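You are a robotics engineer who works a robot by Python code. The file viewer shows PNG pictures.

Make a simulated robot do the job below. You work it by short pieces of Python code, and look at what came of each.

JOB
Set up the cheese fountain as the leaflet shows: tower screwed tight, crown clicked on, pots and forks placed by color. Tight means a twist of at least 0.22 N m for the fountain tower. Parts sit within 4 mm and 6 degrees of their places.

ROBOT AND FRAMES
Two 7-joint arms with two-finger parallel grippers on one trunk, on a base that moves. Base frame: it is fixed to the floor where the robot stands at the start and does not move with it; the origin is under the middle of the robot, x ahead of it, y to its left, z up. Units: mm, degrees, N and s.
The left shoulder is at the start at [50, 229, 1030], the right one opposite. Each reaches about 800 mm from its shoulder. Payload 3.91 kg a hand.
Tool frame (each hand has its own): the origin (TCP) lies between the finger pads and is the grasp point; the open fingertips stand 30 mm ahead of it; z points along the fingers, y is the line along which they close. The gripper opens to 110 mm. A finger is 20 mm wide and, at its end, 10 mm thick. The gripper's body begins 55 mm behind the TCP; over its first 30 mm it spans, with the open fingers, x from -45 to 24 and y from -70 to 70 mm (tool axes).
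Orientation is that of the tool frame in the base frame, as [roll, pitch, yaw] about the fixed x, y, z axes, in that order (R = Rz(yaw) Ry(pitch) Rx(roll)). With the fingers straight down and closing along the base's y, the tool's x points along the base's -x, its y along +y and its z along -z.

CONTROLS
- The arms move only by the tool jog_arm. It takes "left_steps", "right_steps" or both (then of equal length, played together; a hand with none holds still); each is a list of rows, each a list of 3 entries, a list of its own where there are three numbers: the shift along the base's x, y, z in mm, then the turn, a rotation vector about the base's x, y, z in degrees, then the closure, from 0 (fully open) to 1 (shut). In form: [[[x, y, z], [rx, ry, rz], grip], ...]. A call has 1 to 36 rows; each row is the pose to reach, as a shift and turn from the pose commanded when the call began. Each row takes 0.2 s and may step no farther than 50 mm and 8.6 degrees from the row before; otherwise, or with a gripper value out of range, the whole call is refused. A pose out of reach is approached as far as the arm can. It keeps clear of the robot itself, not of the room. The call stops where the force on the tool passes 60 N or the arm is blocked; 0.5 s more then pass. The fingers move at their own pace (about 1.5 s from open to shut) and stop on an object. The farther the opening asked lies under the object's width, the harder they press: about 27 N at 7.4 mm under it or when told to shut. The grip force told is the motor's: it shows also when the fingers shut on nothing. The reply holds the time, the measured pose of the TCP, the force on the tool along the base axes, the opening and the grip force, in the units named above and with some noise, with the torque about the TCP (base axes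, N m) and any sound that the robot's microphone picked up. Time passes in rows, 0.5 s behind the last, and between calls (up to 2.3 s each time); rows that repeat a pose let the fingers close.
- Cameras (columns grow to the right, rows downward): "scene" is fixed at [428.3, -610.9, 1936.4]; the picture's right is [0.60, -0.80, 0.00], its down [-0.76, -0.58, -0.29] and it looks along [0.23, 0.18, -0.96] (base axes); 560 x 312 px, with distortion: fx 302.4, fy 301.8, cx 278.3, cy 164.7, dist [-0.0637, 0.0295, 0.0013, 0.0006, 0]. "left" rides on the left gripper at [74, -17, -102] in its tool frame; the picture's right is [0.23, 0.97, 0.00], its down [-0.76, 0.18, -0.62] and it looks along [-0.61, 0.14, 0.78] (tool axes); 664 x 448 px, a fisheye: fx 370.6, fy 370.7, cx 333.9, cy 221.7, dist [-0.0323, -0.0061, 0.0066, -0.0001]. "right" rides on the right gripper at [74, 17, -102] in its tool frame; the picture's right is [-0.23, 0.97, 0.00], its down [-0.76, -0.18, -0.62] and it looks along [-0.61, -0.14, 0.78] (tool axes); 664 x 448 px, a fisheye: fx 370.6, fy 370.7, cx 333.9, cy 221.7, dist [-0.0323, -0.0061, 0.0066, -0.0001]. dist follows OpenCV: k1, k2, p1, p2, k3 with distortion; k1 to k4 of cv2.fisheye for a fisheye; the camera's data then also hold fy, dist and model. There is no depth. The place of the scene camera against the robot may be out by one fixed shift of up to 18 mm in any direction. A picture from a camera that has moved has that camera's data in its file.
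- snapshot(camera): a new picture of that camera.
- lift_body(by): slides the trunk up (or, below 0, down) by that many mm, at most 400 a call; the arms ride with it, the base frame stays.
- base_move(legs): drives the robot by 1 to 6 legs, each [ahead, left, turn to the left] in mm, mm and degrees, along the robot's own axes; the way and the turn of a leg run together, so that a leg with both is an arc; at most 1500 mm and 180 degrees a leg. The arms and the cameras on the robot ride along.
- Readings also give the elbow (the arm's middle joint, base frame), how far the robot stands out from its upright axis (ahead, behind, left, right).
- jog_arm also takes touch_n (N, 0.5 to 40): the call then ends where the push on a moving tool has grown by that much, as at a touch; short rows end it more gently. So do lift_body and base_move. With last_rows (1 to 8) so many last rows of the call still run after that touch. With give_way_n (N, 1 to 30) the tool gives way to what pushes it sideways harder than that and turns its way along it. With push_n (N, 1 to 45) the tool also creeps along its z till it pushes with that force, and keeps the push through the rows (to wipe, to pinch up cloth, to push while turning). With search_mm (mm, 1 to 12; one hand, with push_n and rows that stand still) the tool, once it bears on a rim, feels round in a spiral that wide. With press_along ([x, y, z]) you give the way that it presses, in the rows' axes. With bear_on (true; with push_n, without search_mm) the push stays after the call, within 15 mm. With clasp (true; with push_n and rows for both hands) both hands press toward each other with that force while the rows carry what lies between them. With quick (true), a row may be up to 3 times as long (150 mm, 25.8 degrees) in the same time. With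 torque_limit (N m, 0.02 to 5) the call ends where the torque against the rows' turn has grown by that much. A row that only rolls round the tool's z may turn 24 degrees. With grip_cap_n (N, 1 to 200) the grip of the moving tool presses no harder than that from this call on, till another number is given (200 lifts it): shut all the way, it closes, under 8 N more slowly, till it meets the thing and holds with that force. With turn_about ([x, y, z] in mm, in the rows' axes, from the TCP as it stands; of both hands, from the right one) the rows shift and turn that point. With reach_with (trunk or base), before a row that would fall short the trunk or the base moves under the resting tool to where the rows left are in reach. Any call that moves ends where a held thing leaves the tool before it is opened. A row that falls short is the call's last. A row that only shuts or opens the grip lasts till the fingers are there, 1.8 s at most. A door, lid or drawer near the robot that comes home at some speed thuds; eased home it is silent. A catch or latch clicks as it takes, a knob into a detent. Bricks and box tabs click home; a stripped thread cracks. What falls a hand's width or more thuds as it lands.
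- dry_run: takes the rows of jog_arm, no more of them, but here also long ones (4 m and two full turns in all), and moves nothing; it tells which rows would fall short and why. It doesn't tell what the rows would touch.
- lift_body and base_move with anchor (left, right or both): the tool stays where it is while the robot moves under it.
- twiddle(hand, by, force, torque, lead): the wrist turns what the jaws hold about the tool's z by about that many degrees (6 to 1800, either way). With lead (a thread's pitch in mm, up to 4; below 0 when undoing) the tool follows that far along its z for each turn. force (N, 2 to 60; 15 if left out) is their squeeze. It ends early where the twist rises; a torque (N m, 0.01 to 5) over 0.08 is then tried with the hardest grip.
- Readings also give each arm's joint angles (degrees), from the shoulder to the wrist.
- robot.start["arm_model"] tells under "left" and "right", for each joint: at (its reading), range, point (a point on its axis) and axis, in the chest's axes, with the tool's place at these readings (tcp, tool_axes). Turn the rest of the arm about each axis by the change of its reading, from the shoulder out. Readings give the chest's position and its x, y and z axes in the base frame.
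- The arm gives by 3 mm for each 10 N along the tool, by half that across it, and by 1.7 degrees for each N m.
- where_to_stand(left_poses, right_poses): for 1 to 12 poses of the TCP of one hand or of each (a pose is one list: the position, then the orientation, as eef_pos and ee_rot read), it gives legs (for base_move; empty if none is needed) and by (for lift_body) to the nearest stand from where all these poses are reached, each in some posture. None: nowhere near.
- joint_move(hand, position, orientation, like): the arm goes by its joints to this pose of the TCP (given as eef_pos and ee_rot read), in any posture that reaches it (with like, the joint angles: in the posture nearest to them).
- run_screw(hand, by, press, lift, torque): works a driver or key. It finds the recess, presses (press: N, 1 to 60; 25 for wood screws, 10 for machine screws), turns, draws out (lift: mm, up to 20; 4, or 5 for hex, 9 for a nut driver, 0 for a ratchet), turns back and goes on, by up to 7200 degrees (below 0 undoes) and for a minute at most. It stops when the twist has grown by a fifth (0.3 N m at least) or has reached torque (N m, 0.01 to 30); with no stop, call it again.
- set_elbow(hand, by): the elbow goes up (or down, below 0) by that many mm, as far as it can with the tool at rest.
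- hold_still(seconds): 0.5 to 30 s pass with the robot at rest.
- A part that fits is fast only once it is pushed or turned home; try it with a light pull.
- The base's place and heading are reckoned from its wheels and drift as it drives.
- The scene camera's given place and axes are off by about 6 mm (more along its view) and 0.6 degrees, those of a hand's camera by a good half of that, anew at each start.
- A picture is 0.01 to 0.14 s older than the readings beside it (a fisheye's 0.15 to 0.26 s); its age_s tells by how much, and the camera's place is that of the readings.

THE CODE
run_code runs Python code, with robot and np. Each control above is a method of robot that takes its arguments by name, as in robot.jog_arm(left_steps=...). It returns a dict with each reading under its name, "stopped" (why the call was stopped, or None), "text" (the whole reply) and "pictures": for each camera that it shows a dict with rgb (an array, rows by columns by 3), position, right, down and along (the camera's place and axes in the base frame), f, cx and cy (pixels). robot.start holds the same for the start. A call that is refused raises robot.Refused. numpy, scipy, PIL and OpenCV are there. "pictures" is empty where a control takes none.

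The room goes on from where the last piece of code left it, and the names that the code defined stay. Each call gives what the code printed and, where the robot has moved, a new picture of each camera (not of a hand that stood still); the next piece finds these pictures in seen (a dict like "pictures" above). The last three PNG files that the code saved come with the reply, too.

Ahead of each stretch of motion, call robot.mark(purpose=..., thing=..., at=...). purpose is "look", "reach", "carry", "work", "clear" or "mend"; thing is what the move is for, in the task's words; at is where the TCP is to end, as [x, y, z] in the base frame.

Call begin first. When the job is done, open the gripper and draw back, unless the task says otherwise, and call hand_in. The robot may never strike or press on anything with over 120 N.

Request:
begin()

```text
The code runs in /workdir/runs/start0.
time: 0.0
left_eef_pos: [494.3, 167.8, 1154.6]
left_ee_rot: [179.9, 0.0, 179.9]
left_wrist_force: [0.3, -0.7, 1.4]
left_ft_torque: [-0.04, 0.03, 0.01]
left_width: 110.1
left_grip_force: 0.0
left_joint angles: [127.8, 23.0, -95.2, 60.2, -63.3, 115.2, -138.4]
left_elbow: [282.5, 331.8, 1206.2]
right_eef_pos: [300.7, -181.3, 1121.5]
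right_ee_rot: [-179.9, 0.0, -180.0]
right_wrist_force: [0.1, 0.2, -0.2]
right_ft_torque: [0.01, -0.03, 0.04]
right_width: 110.1
right_grip_force: 0.0
right_joint angles: [127.2, 45.9, -76.4, 110.3, -47.9, 115.2, -102.5]
right_elbow: [230.5, -439.9, 1172.7]
trunk travel left (down, up): [-250.0, 253.0]
robot x, y, heading: [0.9, -0.3, 0.1]
stands out: [543.0, 295.0, 397.0, 503.0]
chest position: [1.2, -1.0, 1031.0]
chest axes: [[1.0, 0.0, 0.0], [0.0, 1.0, 0.0], [0.0, 0.0, 1.0]]
at 0 s; pictures: scene, right, left
```

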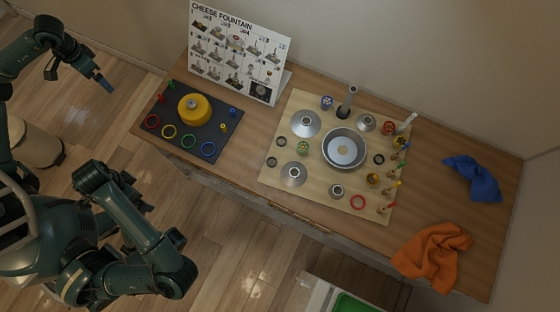

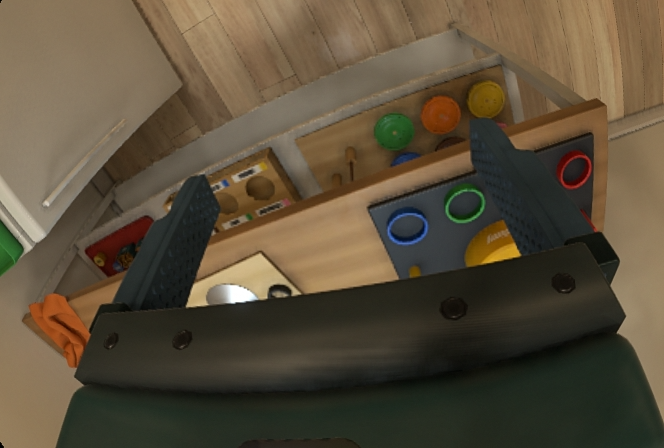

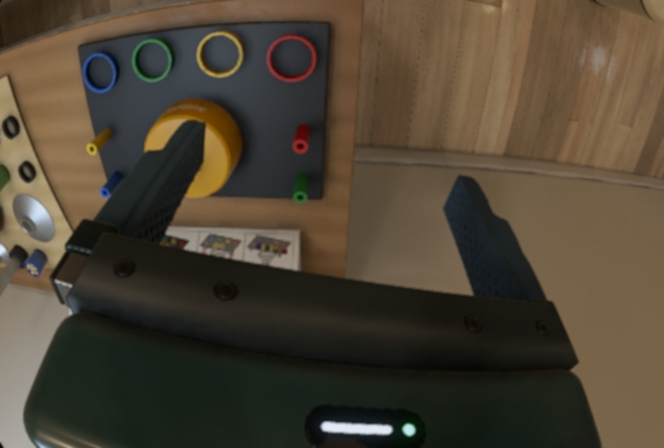

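```python
from PIL import Image
import cv2, os
print(os.getcwd())
print(robot.start.keys())
for k,v in robot.start['pictures'].items():
    print(k,{a:(b if a!='rgb' else b.shape) for a,b in v.items()})
print(robot.start['arm_model'])
def save(rgb,name,box=None,s=3):
    im=Image.fromarray(rgb)
    if box: im=im.crop(box)
    im=im.resize((int(im.width*s),int(im.height*s)),Image.LANCZOS)
    im.save(name)
sc=robot.start['pictures']['scene']
save(sc['rgb'],'a.png',(170,0,310,120),8)
save(sc['rgb'],'b.png',(250,70,430,240),7)
save(sc['rgb'],'c.png',None,3)
```

```text
/workdir/runs/start0
dict_keys(['stopped', 'text', 'time', 'left_eef_pos', 'left_ee_rot', 'left_wrist_force', 'left_ft_torque', 'left_width', 'left_grip_force', 'left_joint angles', 'left_elbow', 'right_eef_pos', 'right_ee_rot', 'right_wrist_force', 'right_ft_torque', 'right_width', 'right_grip_force', 'right_joint angles', 'right_elbow', 'trunk travel left (down, up)', 'robot x, y, heading', 'stands out', 'chest position', 'chest axes', 'pictures', 'arm_model'])
scene {'position': array([ 428.3, -610.9, 1936.4]), 'right': array([ 0.6025, -0.7981,  0.    ]), 'down': array([-0.7631, -0.5761, -0.293 ]), 'along': array([ 0.2338,  0.1765, -0.9561]), 'f': 302.4, 'cx': 278.3, 'cy': 164.7, 'fy': 301.8, 'dist': array([-0.0637,  0.0295,  0.0013,  0.0006,  0.    ]), 'model': 'radial', 'age_s': 0.083, 'rgb': (312, 560, 3)}
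right {'position': array([ 228.7, -164.3, 1223.2]), 'right': array([2.268e-01, 9.740e-01, 4.000e-04]), 'down': array([ 0.7631, -0.178 ,  0.6214]), 'along': array([ 0.6052, -0.1406, -0.7835]), 'f': 370.6, 'cx': 333.9, 'cy': 221.7, 'fy': 370.7, 'dist': array([-0.0323, -0.0061,  0.0066, -0.0001]), 'model': 'fisheye', 'age_s': 0.224, 'rgb': (448, 664, 3)}
left {'position': array([ 422.3,  150.9, 1254.7]), 'right': array([-2.276e-01,  9.737e-01,  3.000e-04]), 'down': array([0.7621, 0.1779, 0.6225]), 'along': array([ 0.6061,  0.1419, -0.7826]), 'f': 370.6, 'cx': 333.9, 'cy': 221.7, 'fy': 370.7, 'dist': array([-0.0323, -0.0061,  0.0066, -0.0001]), 'model': 'fisheye', 'age_s': 0.224, 'rgb': (448, 664, 3)}
{'left': {'at': [127.84, 23.02, -95.21, 60.19, -63.31, 115.16, -138.36], 'range': [[-66.0, 170.0], [-23.0, 147.0], [-147.0, 147.0], [2.0, 144.0], [-164.0, 164.0], [-115.0, 115.0], [-172.0, 172.0]], 'point': [[50.0, 164.6, 0.0], [50.0, 229.0, 0.0], [117.6, 265.4, 52.5], [282.6, 331.9, 178.4], [356.6, 290.1, 227.4], [494.6, 167.5, 314.2], [494.6, 167.5, 259.2]], 'axis': [[0.0, -1.0, 0.0], [-0.6134, 0.0, 0.7898], [-0.7269, -0.391, -0.5646], [0.5828, 0.0836, -0.8083], [-0.6765, 0.601, -0.4256], [0.664, 0.7477, 0.0004], [-0.0006, 0.0, 1.0]], 'slides': [False, False, False, False, False, False, False], 'tcp': [494.7, 167.5, 124.2], 'tool_axes': [[-1.0, -0.0006, -0.0006], [-0.0006, 1.0, 0.0], [0.0006, 0.0, -1.0]]}, 'right': {'at': [127.24, 45.88, -76.42, 110.3, -47.92, 115.16, -102.47], 'range': [[-66.0, 170.0], [-23.0, 147.0], [-147.0, 147.0], [2.0, 144.0], [-164.0, 164.0], [-115.0, 115.0], [-172.0, 172.0]], 'point': [[50.0, -164.6, 0.0], [50.0, -229.0, 0.0], [101.5, -295.8, 39.2], [230.1, -438.0, 142.8], [262.1, -361.9, 195.7], [302.0, -181.7, 282.5], [302.0, -181.7, 227.5]], 'axis':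 [[0.0, -1.0, 0.0], [0.6052, 0.0, -0.7961], [0.5542, -0.7179, 0.4213], [-0.7225, -0.1635, 0.6718], [0.1955, 0.8837, 0.4252], [-0.9764, 0.2159, 0.0001], [-0.0001, 0.0001, -1.0]], 'slides': [False, False, False, False, False, False, False], 'tcp': [302.0, -181.7, 92.5], 'tool_axes': [[-1.0, 0.0, 0.0001], [0.0, 1.0, 0.0001], [-0.0001, 0.0001, -1.0]]}}
at 0 s; pictures: a.png, b.png, c.png
```

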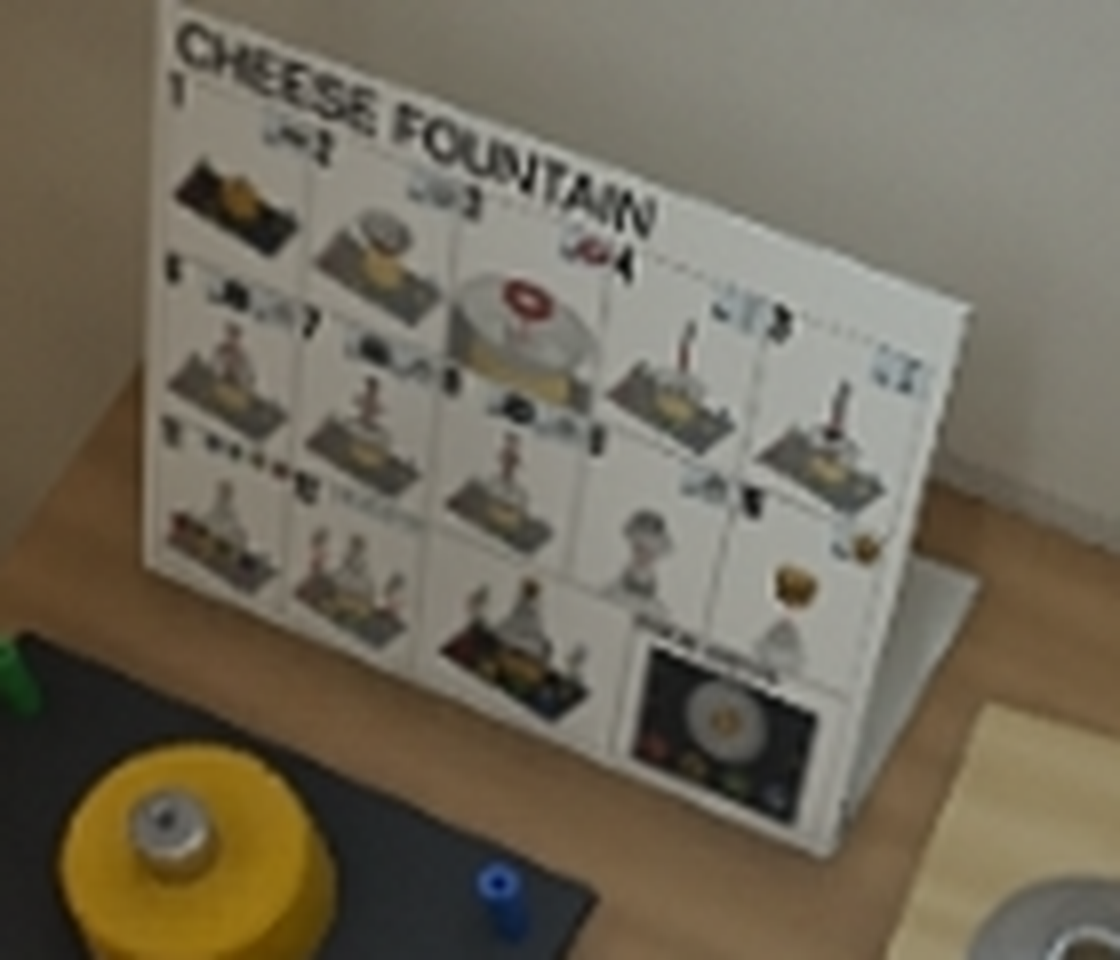

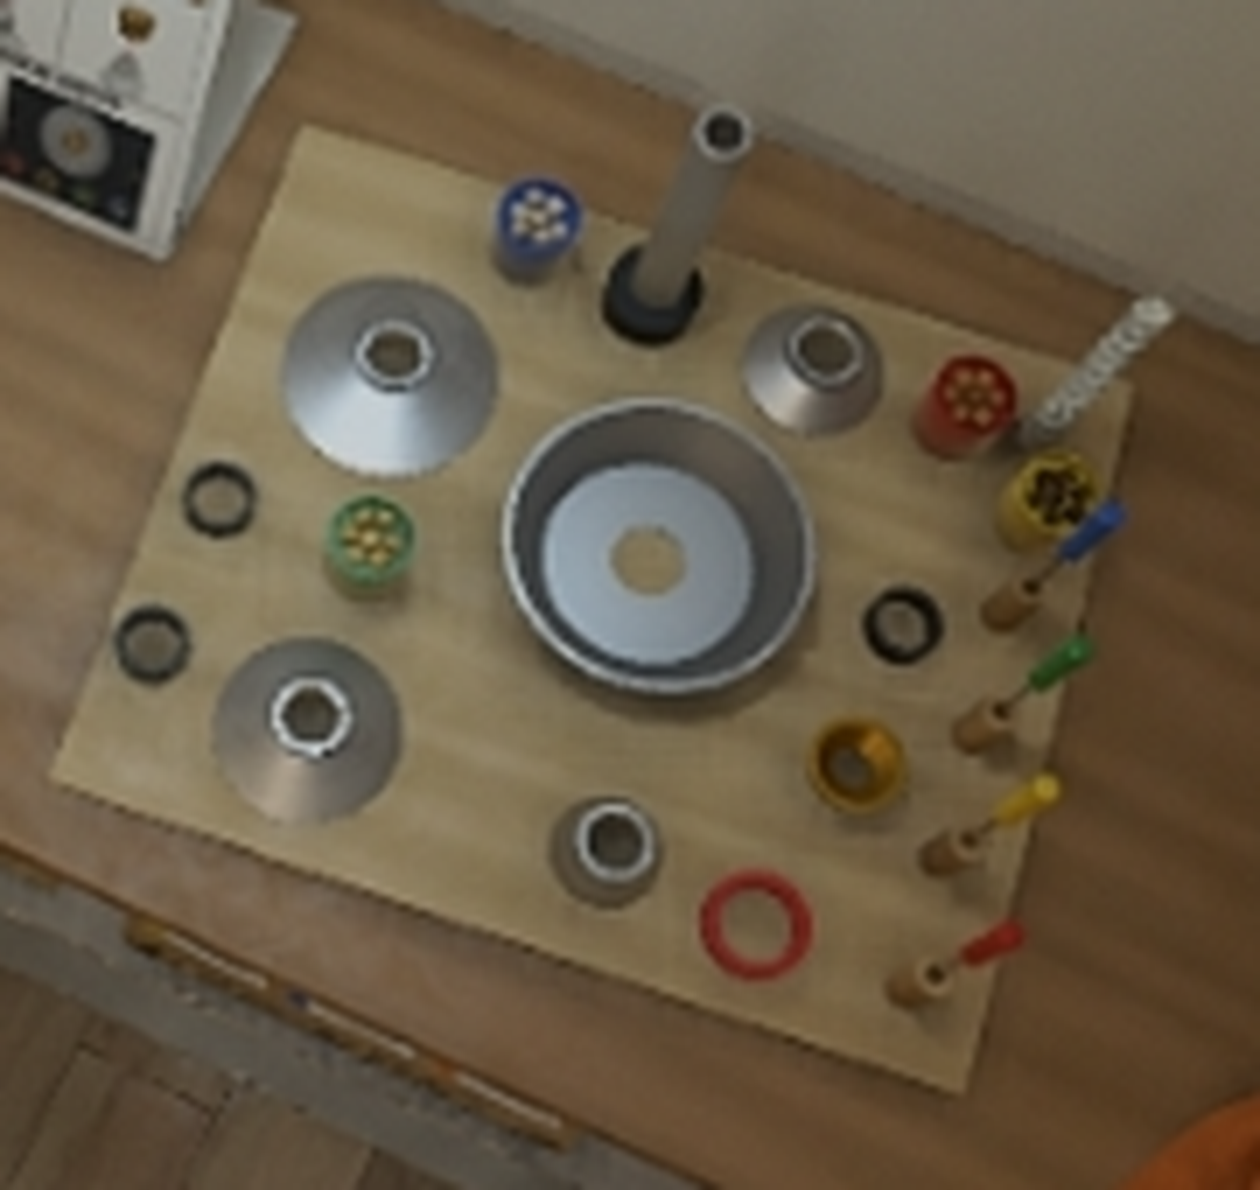

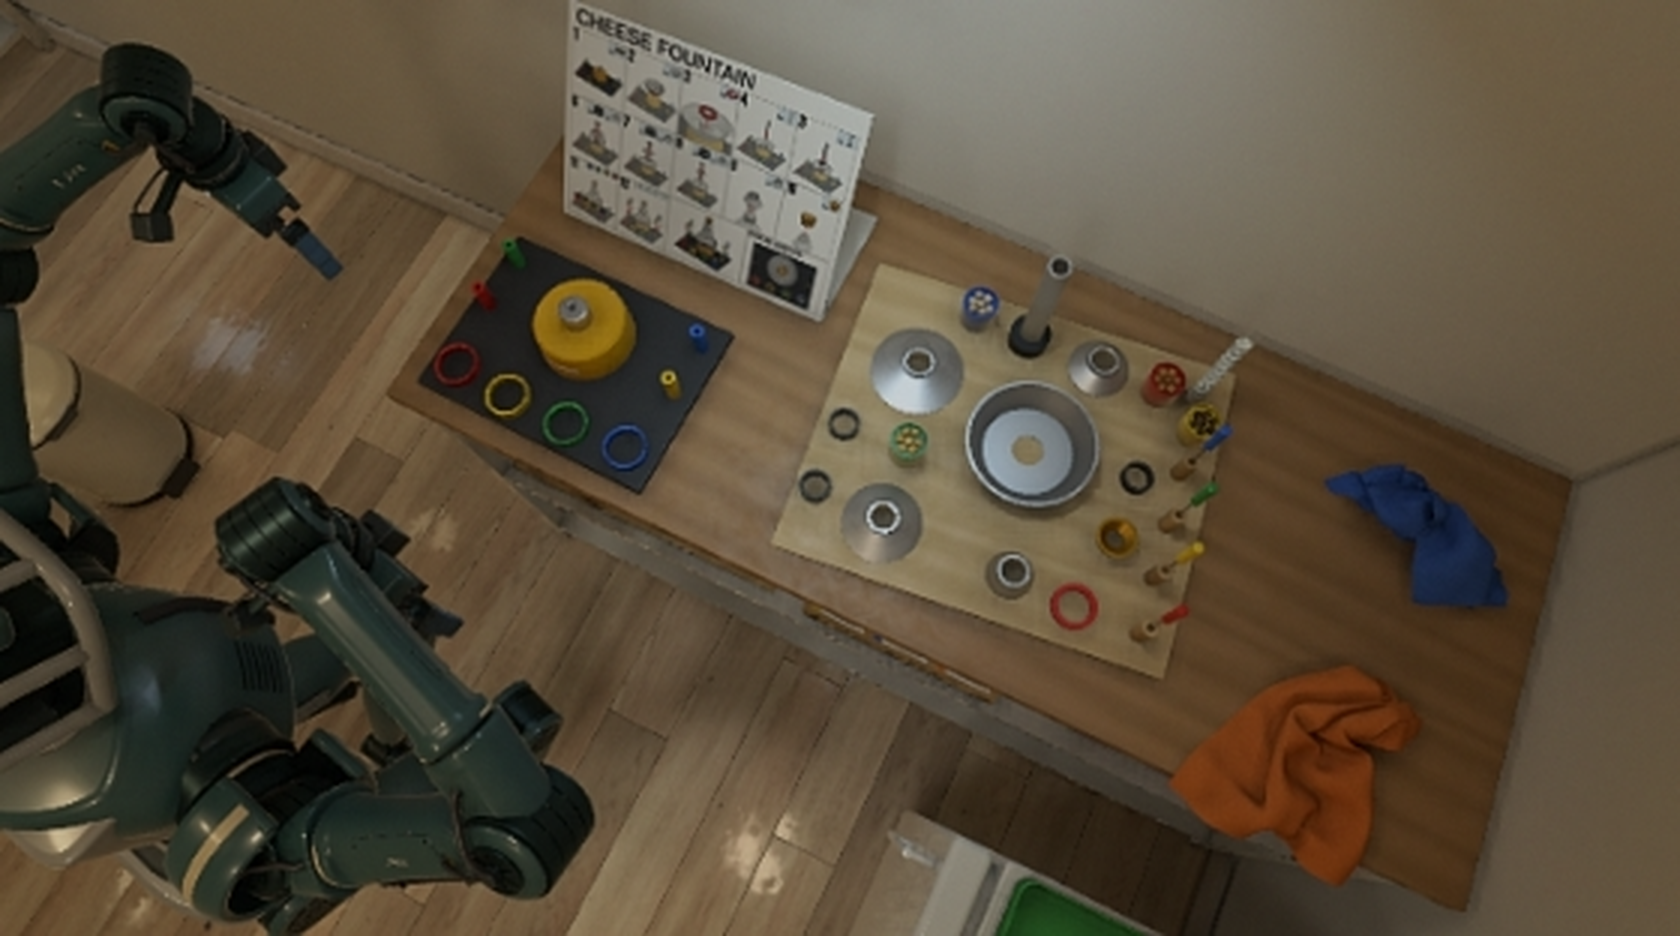

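```python
from scipy.spatial.transform import Rotation as Rot
def camR(c): return np.array([c['right'],c['down'],c['along']])  # rows
def K(c): return np.array([[c['f'],0,c['cx']],[0,c['fy'],c['cy']],[0,0,1.]])
def ray(c,uv):
    p=np.array(uv,float).reshape(-1,1,2)
    if c['model']=='fisheye':
        x=(p[:,0,0]-c['cx'])/c['f']; y=(p[:,0,1]-c['cy'])/c['fy']
        td=np.hypot(x,y); t=td.copy(); k=c['dist']
        for i in range(20):
            t2=t*t
            f=t*(1+k[0]*t2+k[1]*t2**2+k[2]*t2**3+k[3]*t2**4)-td
            t-=f/(1+3*k[0]*t2+5*k[1]*t2**2+7*k[2]*t2**3+9*k[3]*t2**4)
        s=np.sin(t)/np.maximum(td,1e-9)
        d=np.stack([x*s,y*s,np.cos(t)],1)
    else:
        u=cv2.undistortPoints(p,K(c),np.array(c['dist'],float)).reshape(-1,2)
        d=np.c_[u,np.ones(len(u))]
    d=d@camR(c); d/=np.linalg.norm(d,axis=1)[:,None]
    return d[0] if np.ndim(uv)==1 else d
def proj(c,P):
    P1=np.atleast_2d(np.array(P,float))
    q=(P1-c['position'])@camR(c).T
    k=c['dist']
    if c['model']=='fisheye':
        r=np.hypot(q[:,0],q[:,1]); t=np.arctan2(r,q[:,2]); t2=t*t
        td=t*(1+k[0]*t2+k[1]*t2**2+k[2]*t2**3+k[3]*t2**4)
        s=td/np.maximum(r,1e-9); x=q[:,0]*s;y=q[:,1]*s
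    else:
        a=q[:,0]/q[:,2];b=q[:,1]/q[:,2];r2=a*a+b*b
        m=1+k[0]*r2+k[1]*r2**2+k[4]*r2**3
        x=a*m+2*k[2]*a*b+k[3]*(r2+2*a*a); y=b*m+k[2]*(r2+2*b*b)+2*k[3]*a*b
    o=np.stack([x*c['f']+c['cx'],y*c['fy']+c['cy']],1)
    return o[0] if np.ndim(P)==1 else o
def onz(c,uv,z):
    d=ray(c,uv); 
    if d.ndim==1: return c['position']+d*(z-c['position'][2])/d[2]
    return c['position']+d*((z-c['position'][2])/d[:,2])[:,None]
def tri(obs):
    A=np.zeros((3,3));b=np.zeros(3)
    for c,uv in obs:
        d=ray(c,uv);M=np.eye(3)-np.outer(d,d);A+=M;b+=M@c['position']
    P=np.linalg.solve(A,b)
    return P,[np.round(proj(c,P)-np.array(uv),1) for c,uv in obs]
def avg(cam,n=8):
    ps=[robot.snapshot(camera=cam)['pictures'][cam] for i in range(n)]
    c=dict(ps[-1]); c['rgb']=np.mean([p['rgb'] for p in ps],0).round().astype(np.uint8)
    for k in ['position','right','down','along']: c[k]=np.mean([p[k] for p in ps],0)
    return c
S0=avg('scene',16);L0=avg('left',6);R0=avg('right',6)
def view(c,name,box=None,s=3,grid=20,pts=None,gain=1.0):
    rgb=c['rgb']
    if gain!=1: rgb=np.clip(rgb.astype(float)*gain,0,255).astype(np.uint8)
    if box is None: box=(0,0,rgb.shape[1],rgb.shape[0])
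    box=[int(b) for b in box]
    im=Image.fromarray(rgb).crop(box); im=im.resize((int(im.width*s),int(im.height*s)),Image.BICUBIC)
    a=np.array(im)
    if grid:
        for x in range((box[0]//grid+1)*grid,box[2],grid):
            X=int((x-box[0]+.5)*s); cv2.line(a,(X,0),(X,8),(255,255,0),1); cv2.putText(a,str(x),(X-12,20),0,0.4,(255,255,0),1)
        for y in range((box[1]//grid+1)*grid,box[3],grid):
            Y=int((y-box[1]+.5)*s); cv2.line(a,(0,Y),(8,Y),(255,255,0),1); cv2.putText(a,str(y),(10,Y+4),0,0.4,(255,255,0),1)
    if pts is not None:
        for p in np.atleast_2d(pts):
            cv2.circle(a,(int(round((p[0]-box[0]+.5)*s)),int(round((p[1]-box[1]+.5)*s))),1,(255,0,255),-1)
    Image.fromarray(a).save(name)
view(S0,'a.png',(130,0,310,180),7)
view(L0,'b.png',(0,0,360,300),4)
view(R0,'c.png',(330,90,630,300),4)
```

```text
at 0 s; pictures: a.png, b.png, c.png
```

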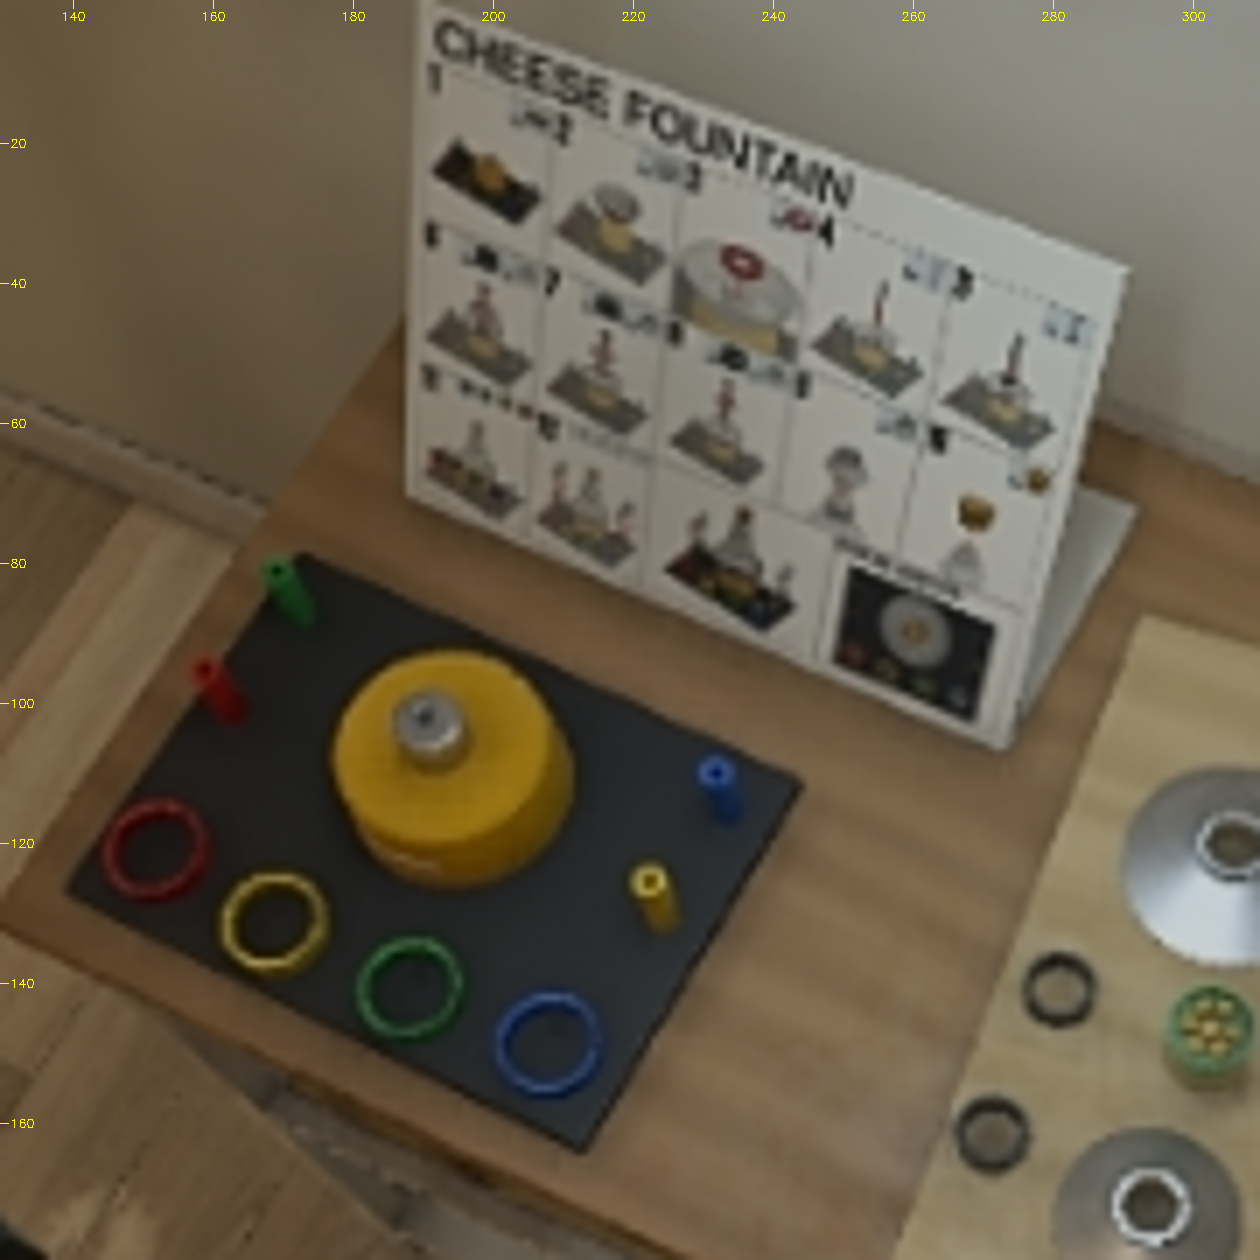

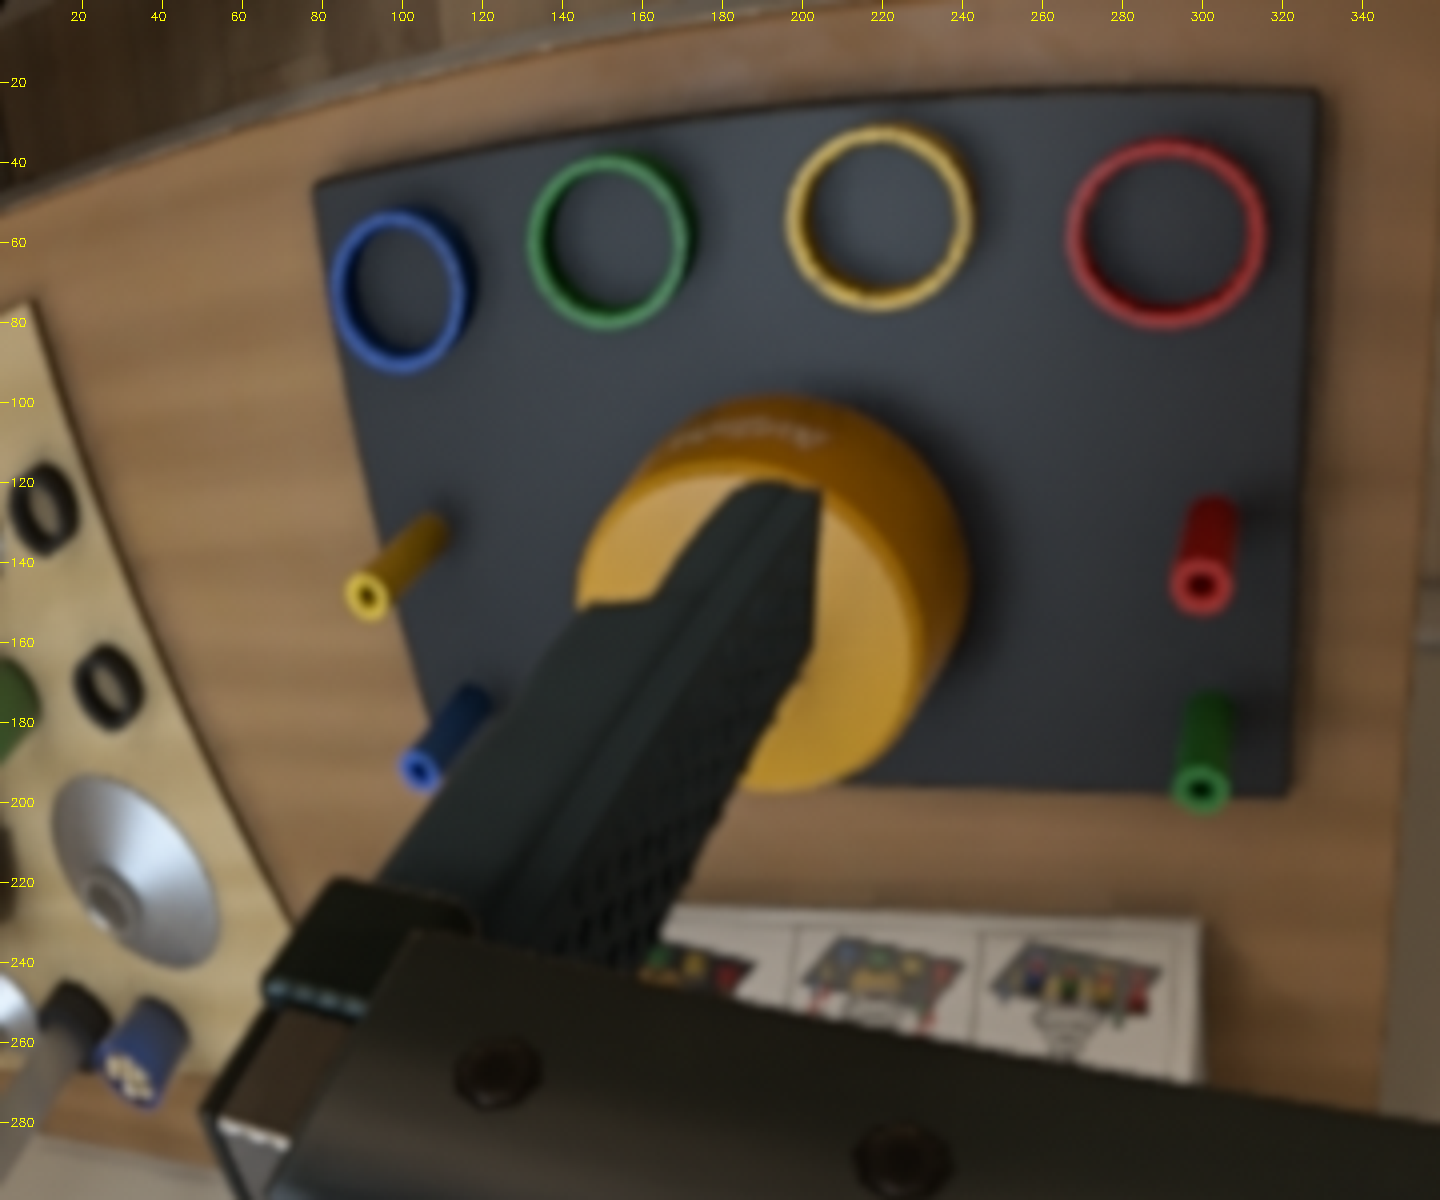

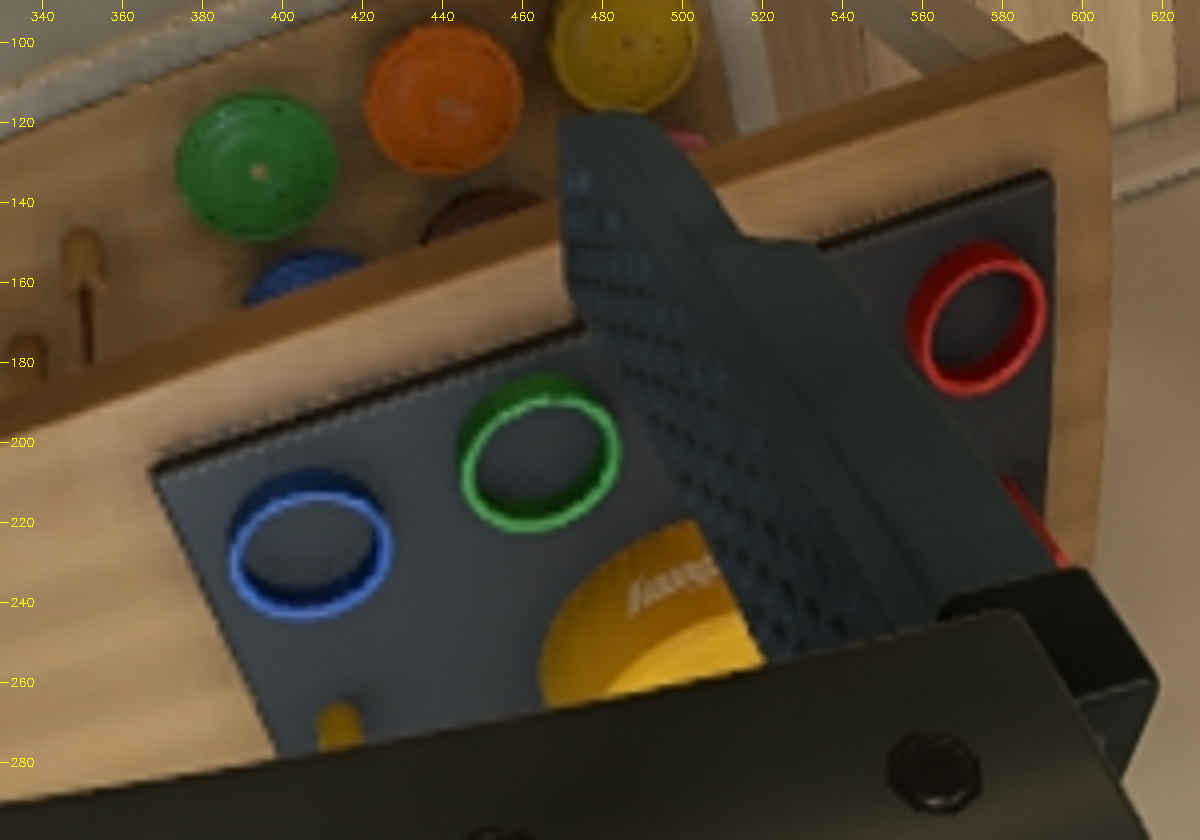

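```python
def px(box,s,X,Y): return (box[0]+X/s-.5, box[1]+Y/s-.5)
s_=lambda X,Y:px((130,0),7,X,Y)
l_=lambda X,Y:px((0,0),4,X,Y)
r_=lambda X,Y:px((330,90),4,X,Y)
np.set_printoptions(precision=1,suppress=True,linewidth=150)
F={'red ring':[(S0,s_(156,848)),(L0,l_(1167,234)),(R0,r_(980,326))],
'green ring':[(S0,s_(409,987)),(L0,l_(608,243)),(R0,r_(540,463))],
'blue ring':[(S0,s_(549,1043)),(L0,l_(399,292)),(R0,r_(311,555))],
'yel ring':[(S0,s_(274,920)),(L0,l_(879,221))],
'yel h':[(S0,s_(650,881)),(L0,l_(367,595))],
'blue h':[(S0,s_(717,772)),(L0,l_(420,771))],
'red h':[(S0,s_(206,669)),(L0,l_(1201,585))],
'green h':[(S0,s_(277,571)),(L0,l_(1201,789))],
'tray c':[(S0,s_(583,1150)),(L0,l_(315,187)),(R0,r_(155,474))],
'tray c2':[(S0,s_(66,888)),(L0,l_(1316,95)),(R0,r_(1050,180))],
}
for k,o in F.items():
    print(k,tri(o))
    if len(o)==3: print('   LR',tri(o[1:]))
```

```text
red ring (array([534.2, 128.2, 815.9]), [array([-1.5,  0.8]), array([2.5, 2.4]), array([-3.5,  2.4])])
   LR (array([526.8, 126.7, 825.3]), [array([ 1.7, -1.8]), array([-0.7,  1.7])])
green ring (array([560.3, -53.7, 815.6]), [array([-1. ,  0.9]), array([2.4, 1.8]), array([-2.3,  2.5])])
   LR (array([554. , -52.7, 822.1]), [array([ 1.2, -1.4]), array([-0.5,  1.5])])
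blue ring (array([ 583.5, -140.3,  814.4]), [array([-0.9,  0.9]), array([2. , 1.8]), array([-2.1,  2.1])])
   LR (array([ 577. , -138.1,  820.9]), [array([ 0.9, -1.1]), array([-0.4,  1.2])])
yel ring (array([545.5,  36.3, 815.6]), [array([-0.4,  0.8]), array([0., 3.])])
yel h (array([ 686.1, -140.6,  853.6]), [array([-0.3,  1. ]), array([0.5, 2.7])])
blue h (array([ 761.4, -127.2,  853. ]), [array([-0.2,  0.9]), array([0.6, 2.4])])
red h (array([634.3, 158.4, 850.1]), [array([-0.1,  1. ]), array([0.6, 3.3])])
green h (array([709.2, 172. , 848.4]), [array([0. , 0.8]), array([0.7, 2.2])])
tray c (array([ 548.7, -191.1,  797.5]), [array([-0.9,  0.9]), array([2.4, 1.1]), array([-2.1,  2.9])])
   LR (array([ 542.8, -188.3,  804. ]), [array([ 1.3, -1.6]), array([-0.6,  2. ])])
tray c2 (array([483.5, 162. , 804.1]), [array([-1.8,  0.9]), array([2.7, 2. ]), array([-3.9,  3.2])])
   LR (array([477. , 160.2, 813.4]), [array([ 2.4, -2.3]), array([-1.1,  2.3])])
at 0 s; pictures: none, as the robot has not moved
```

```python
def top(c,name,z,x0,x1,y0,y1,s=1.0,grid=50,ret=False,gain=1.0,pts=None):
    # top view, x up, y left
    H=int((x1-x0)*s);W=int((y1-y0)*s)
    xs=x1-(np.arange(H)+.5)/s; ys=y1-(np.arange(W)+.5)/s
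    X,Y=np.meshgrid(xs,ys,indexing='ij')
    uv=proj(c,np.c_[X.ravel(),Y.ravel(),np.full(X.size,z)]).reshape(H,W,2).astype(np.float32)
    a=cv2.remap(c['rgb'],uv[...,0],uv[...,1],cv2.INTER_CUBIC)
    if gain!=1: a=np.clip(a*gain,0,255).astype(np.uint8)
    if ret: return a
    for x in np.arange(np.ceil(x0/grid)*grid,x1,grid):
        r=int((x1-x)*s); cv2.putText(a,'%d'%x,(2,r+4),0,0.4,(255,255,0),1)
        for y in np.arange(np.ceil(y0/grid)*grid,y1,grid):
            q=int((y1-y)*s); cv2.drawMarker(a,(q,r),(0,255,255),cv2.MARKER_CROSS,5,1)
    for y in np.arange(np.ceil(y0/grid)*grid,y1,grid):
        q=int((y1-y)*s); cv2.putText(a,'%d'%y,(q-14,12),0,0.4,(255,255,0),1)
    if pts is not None:
        for p in np.atleast_2d(pts): cv2.circle(a,(int((y1-p[1])*s),int((x1-p[0])*s)),1,(255,0,255),-1)
    Image.fromarray(a).save(name)
top(S0,'a.png',800,100,1300,-1450,400,0.9,100)
top(S0,'b.png',805,550,1200,-950,-250,2,50)
```

```text
at 0 s; pictures: a.png, b.png
```

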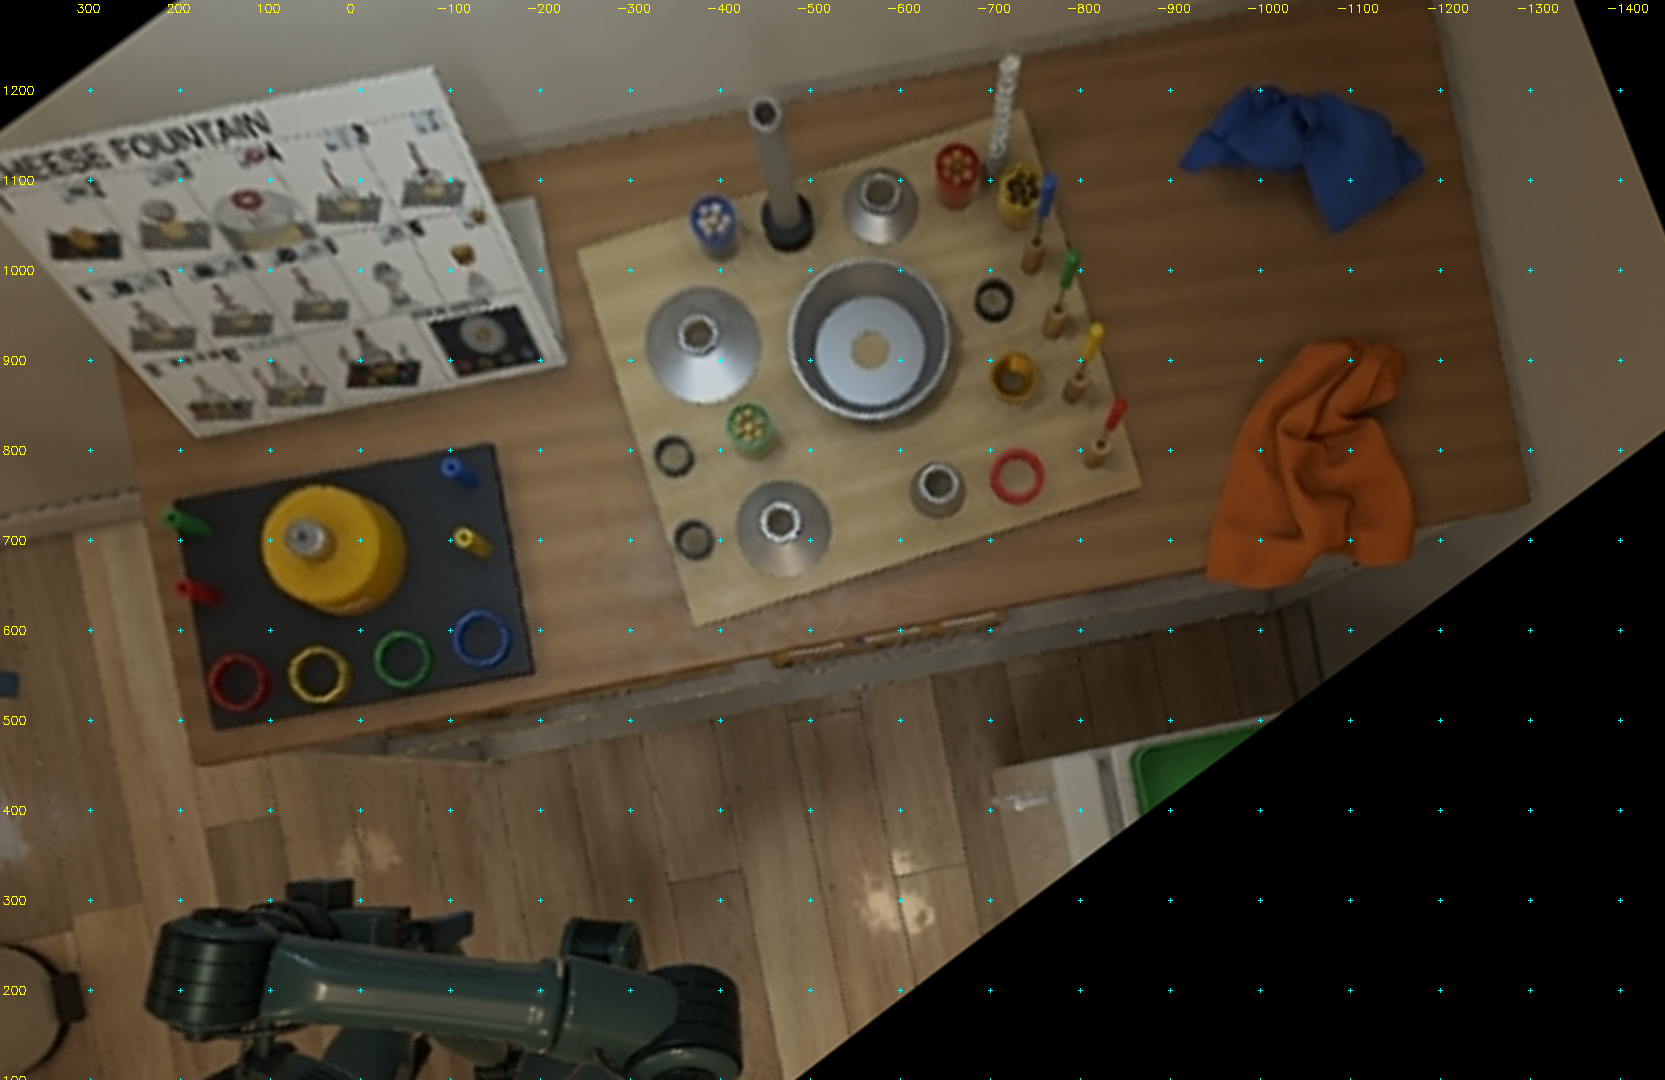

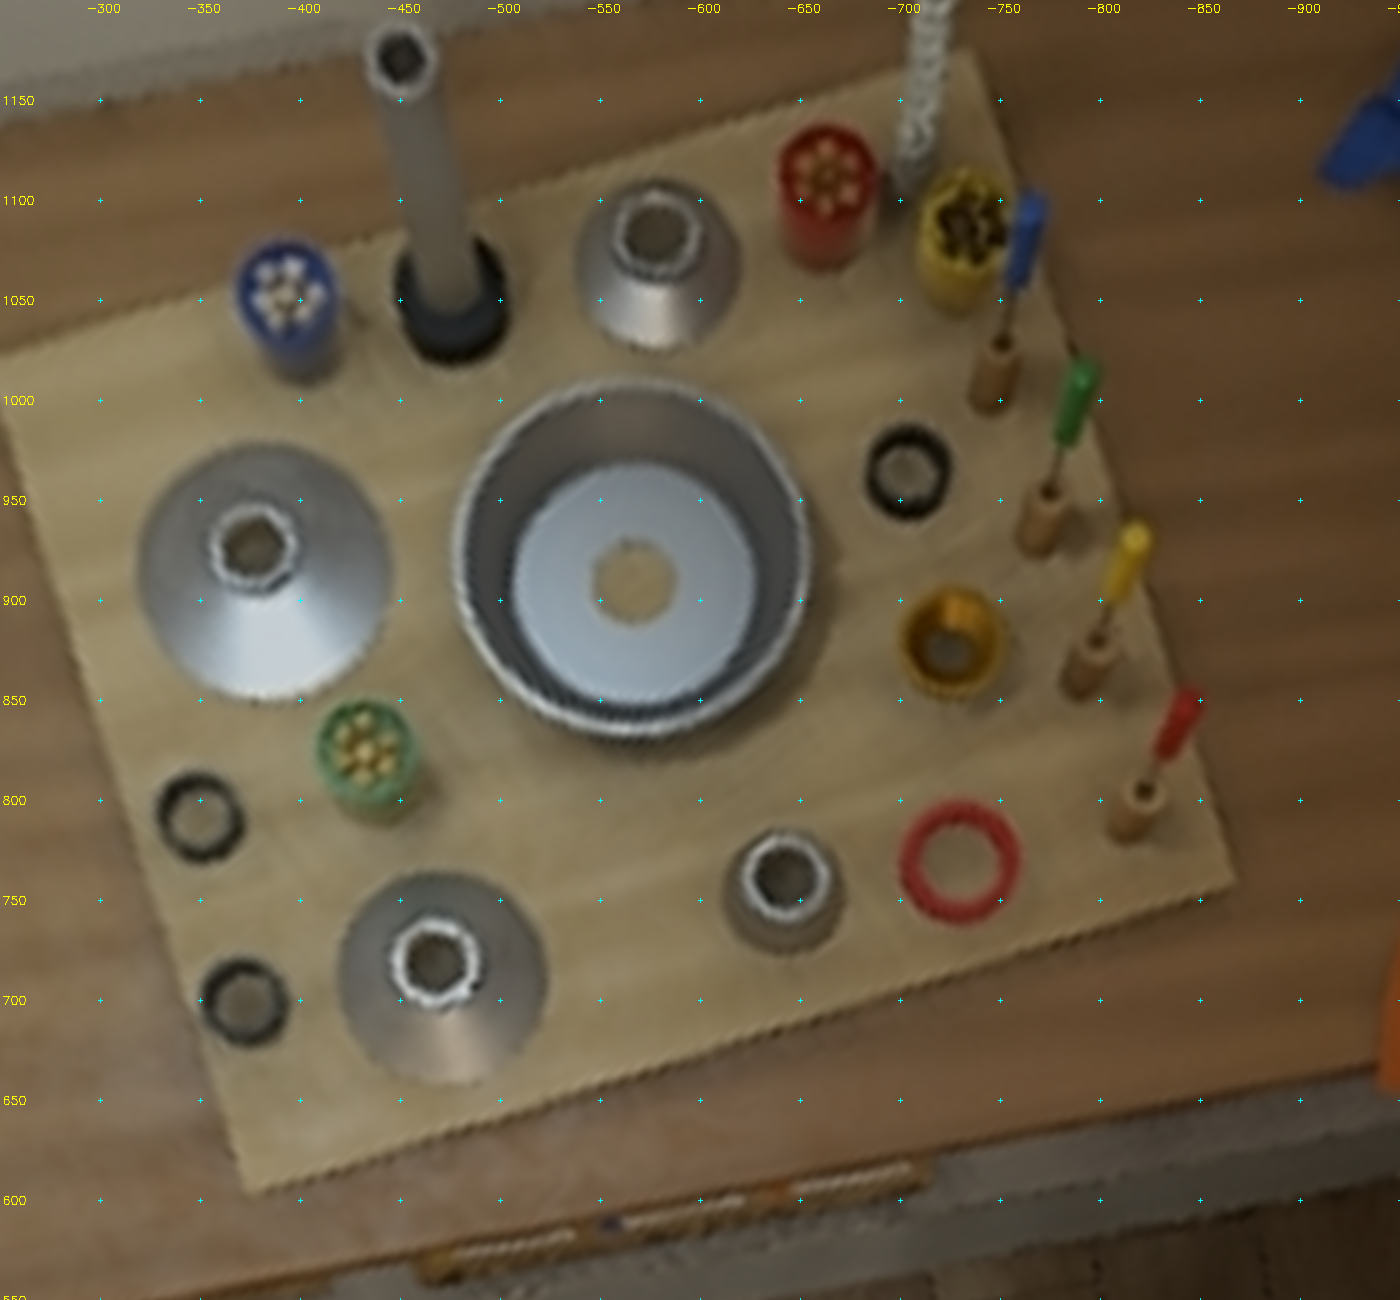

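```python
view(S0,'a.png',(0,130,240,312),6,gain=1.8)
view(R0,'b.png',None,2.4,grid=50,gain=1.2)
view(S0,'c.png',(230,190,520,312),5,gain=1.5)
```

```text
at 0 s; pictures: a.png, b.png, c.png
```

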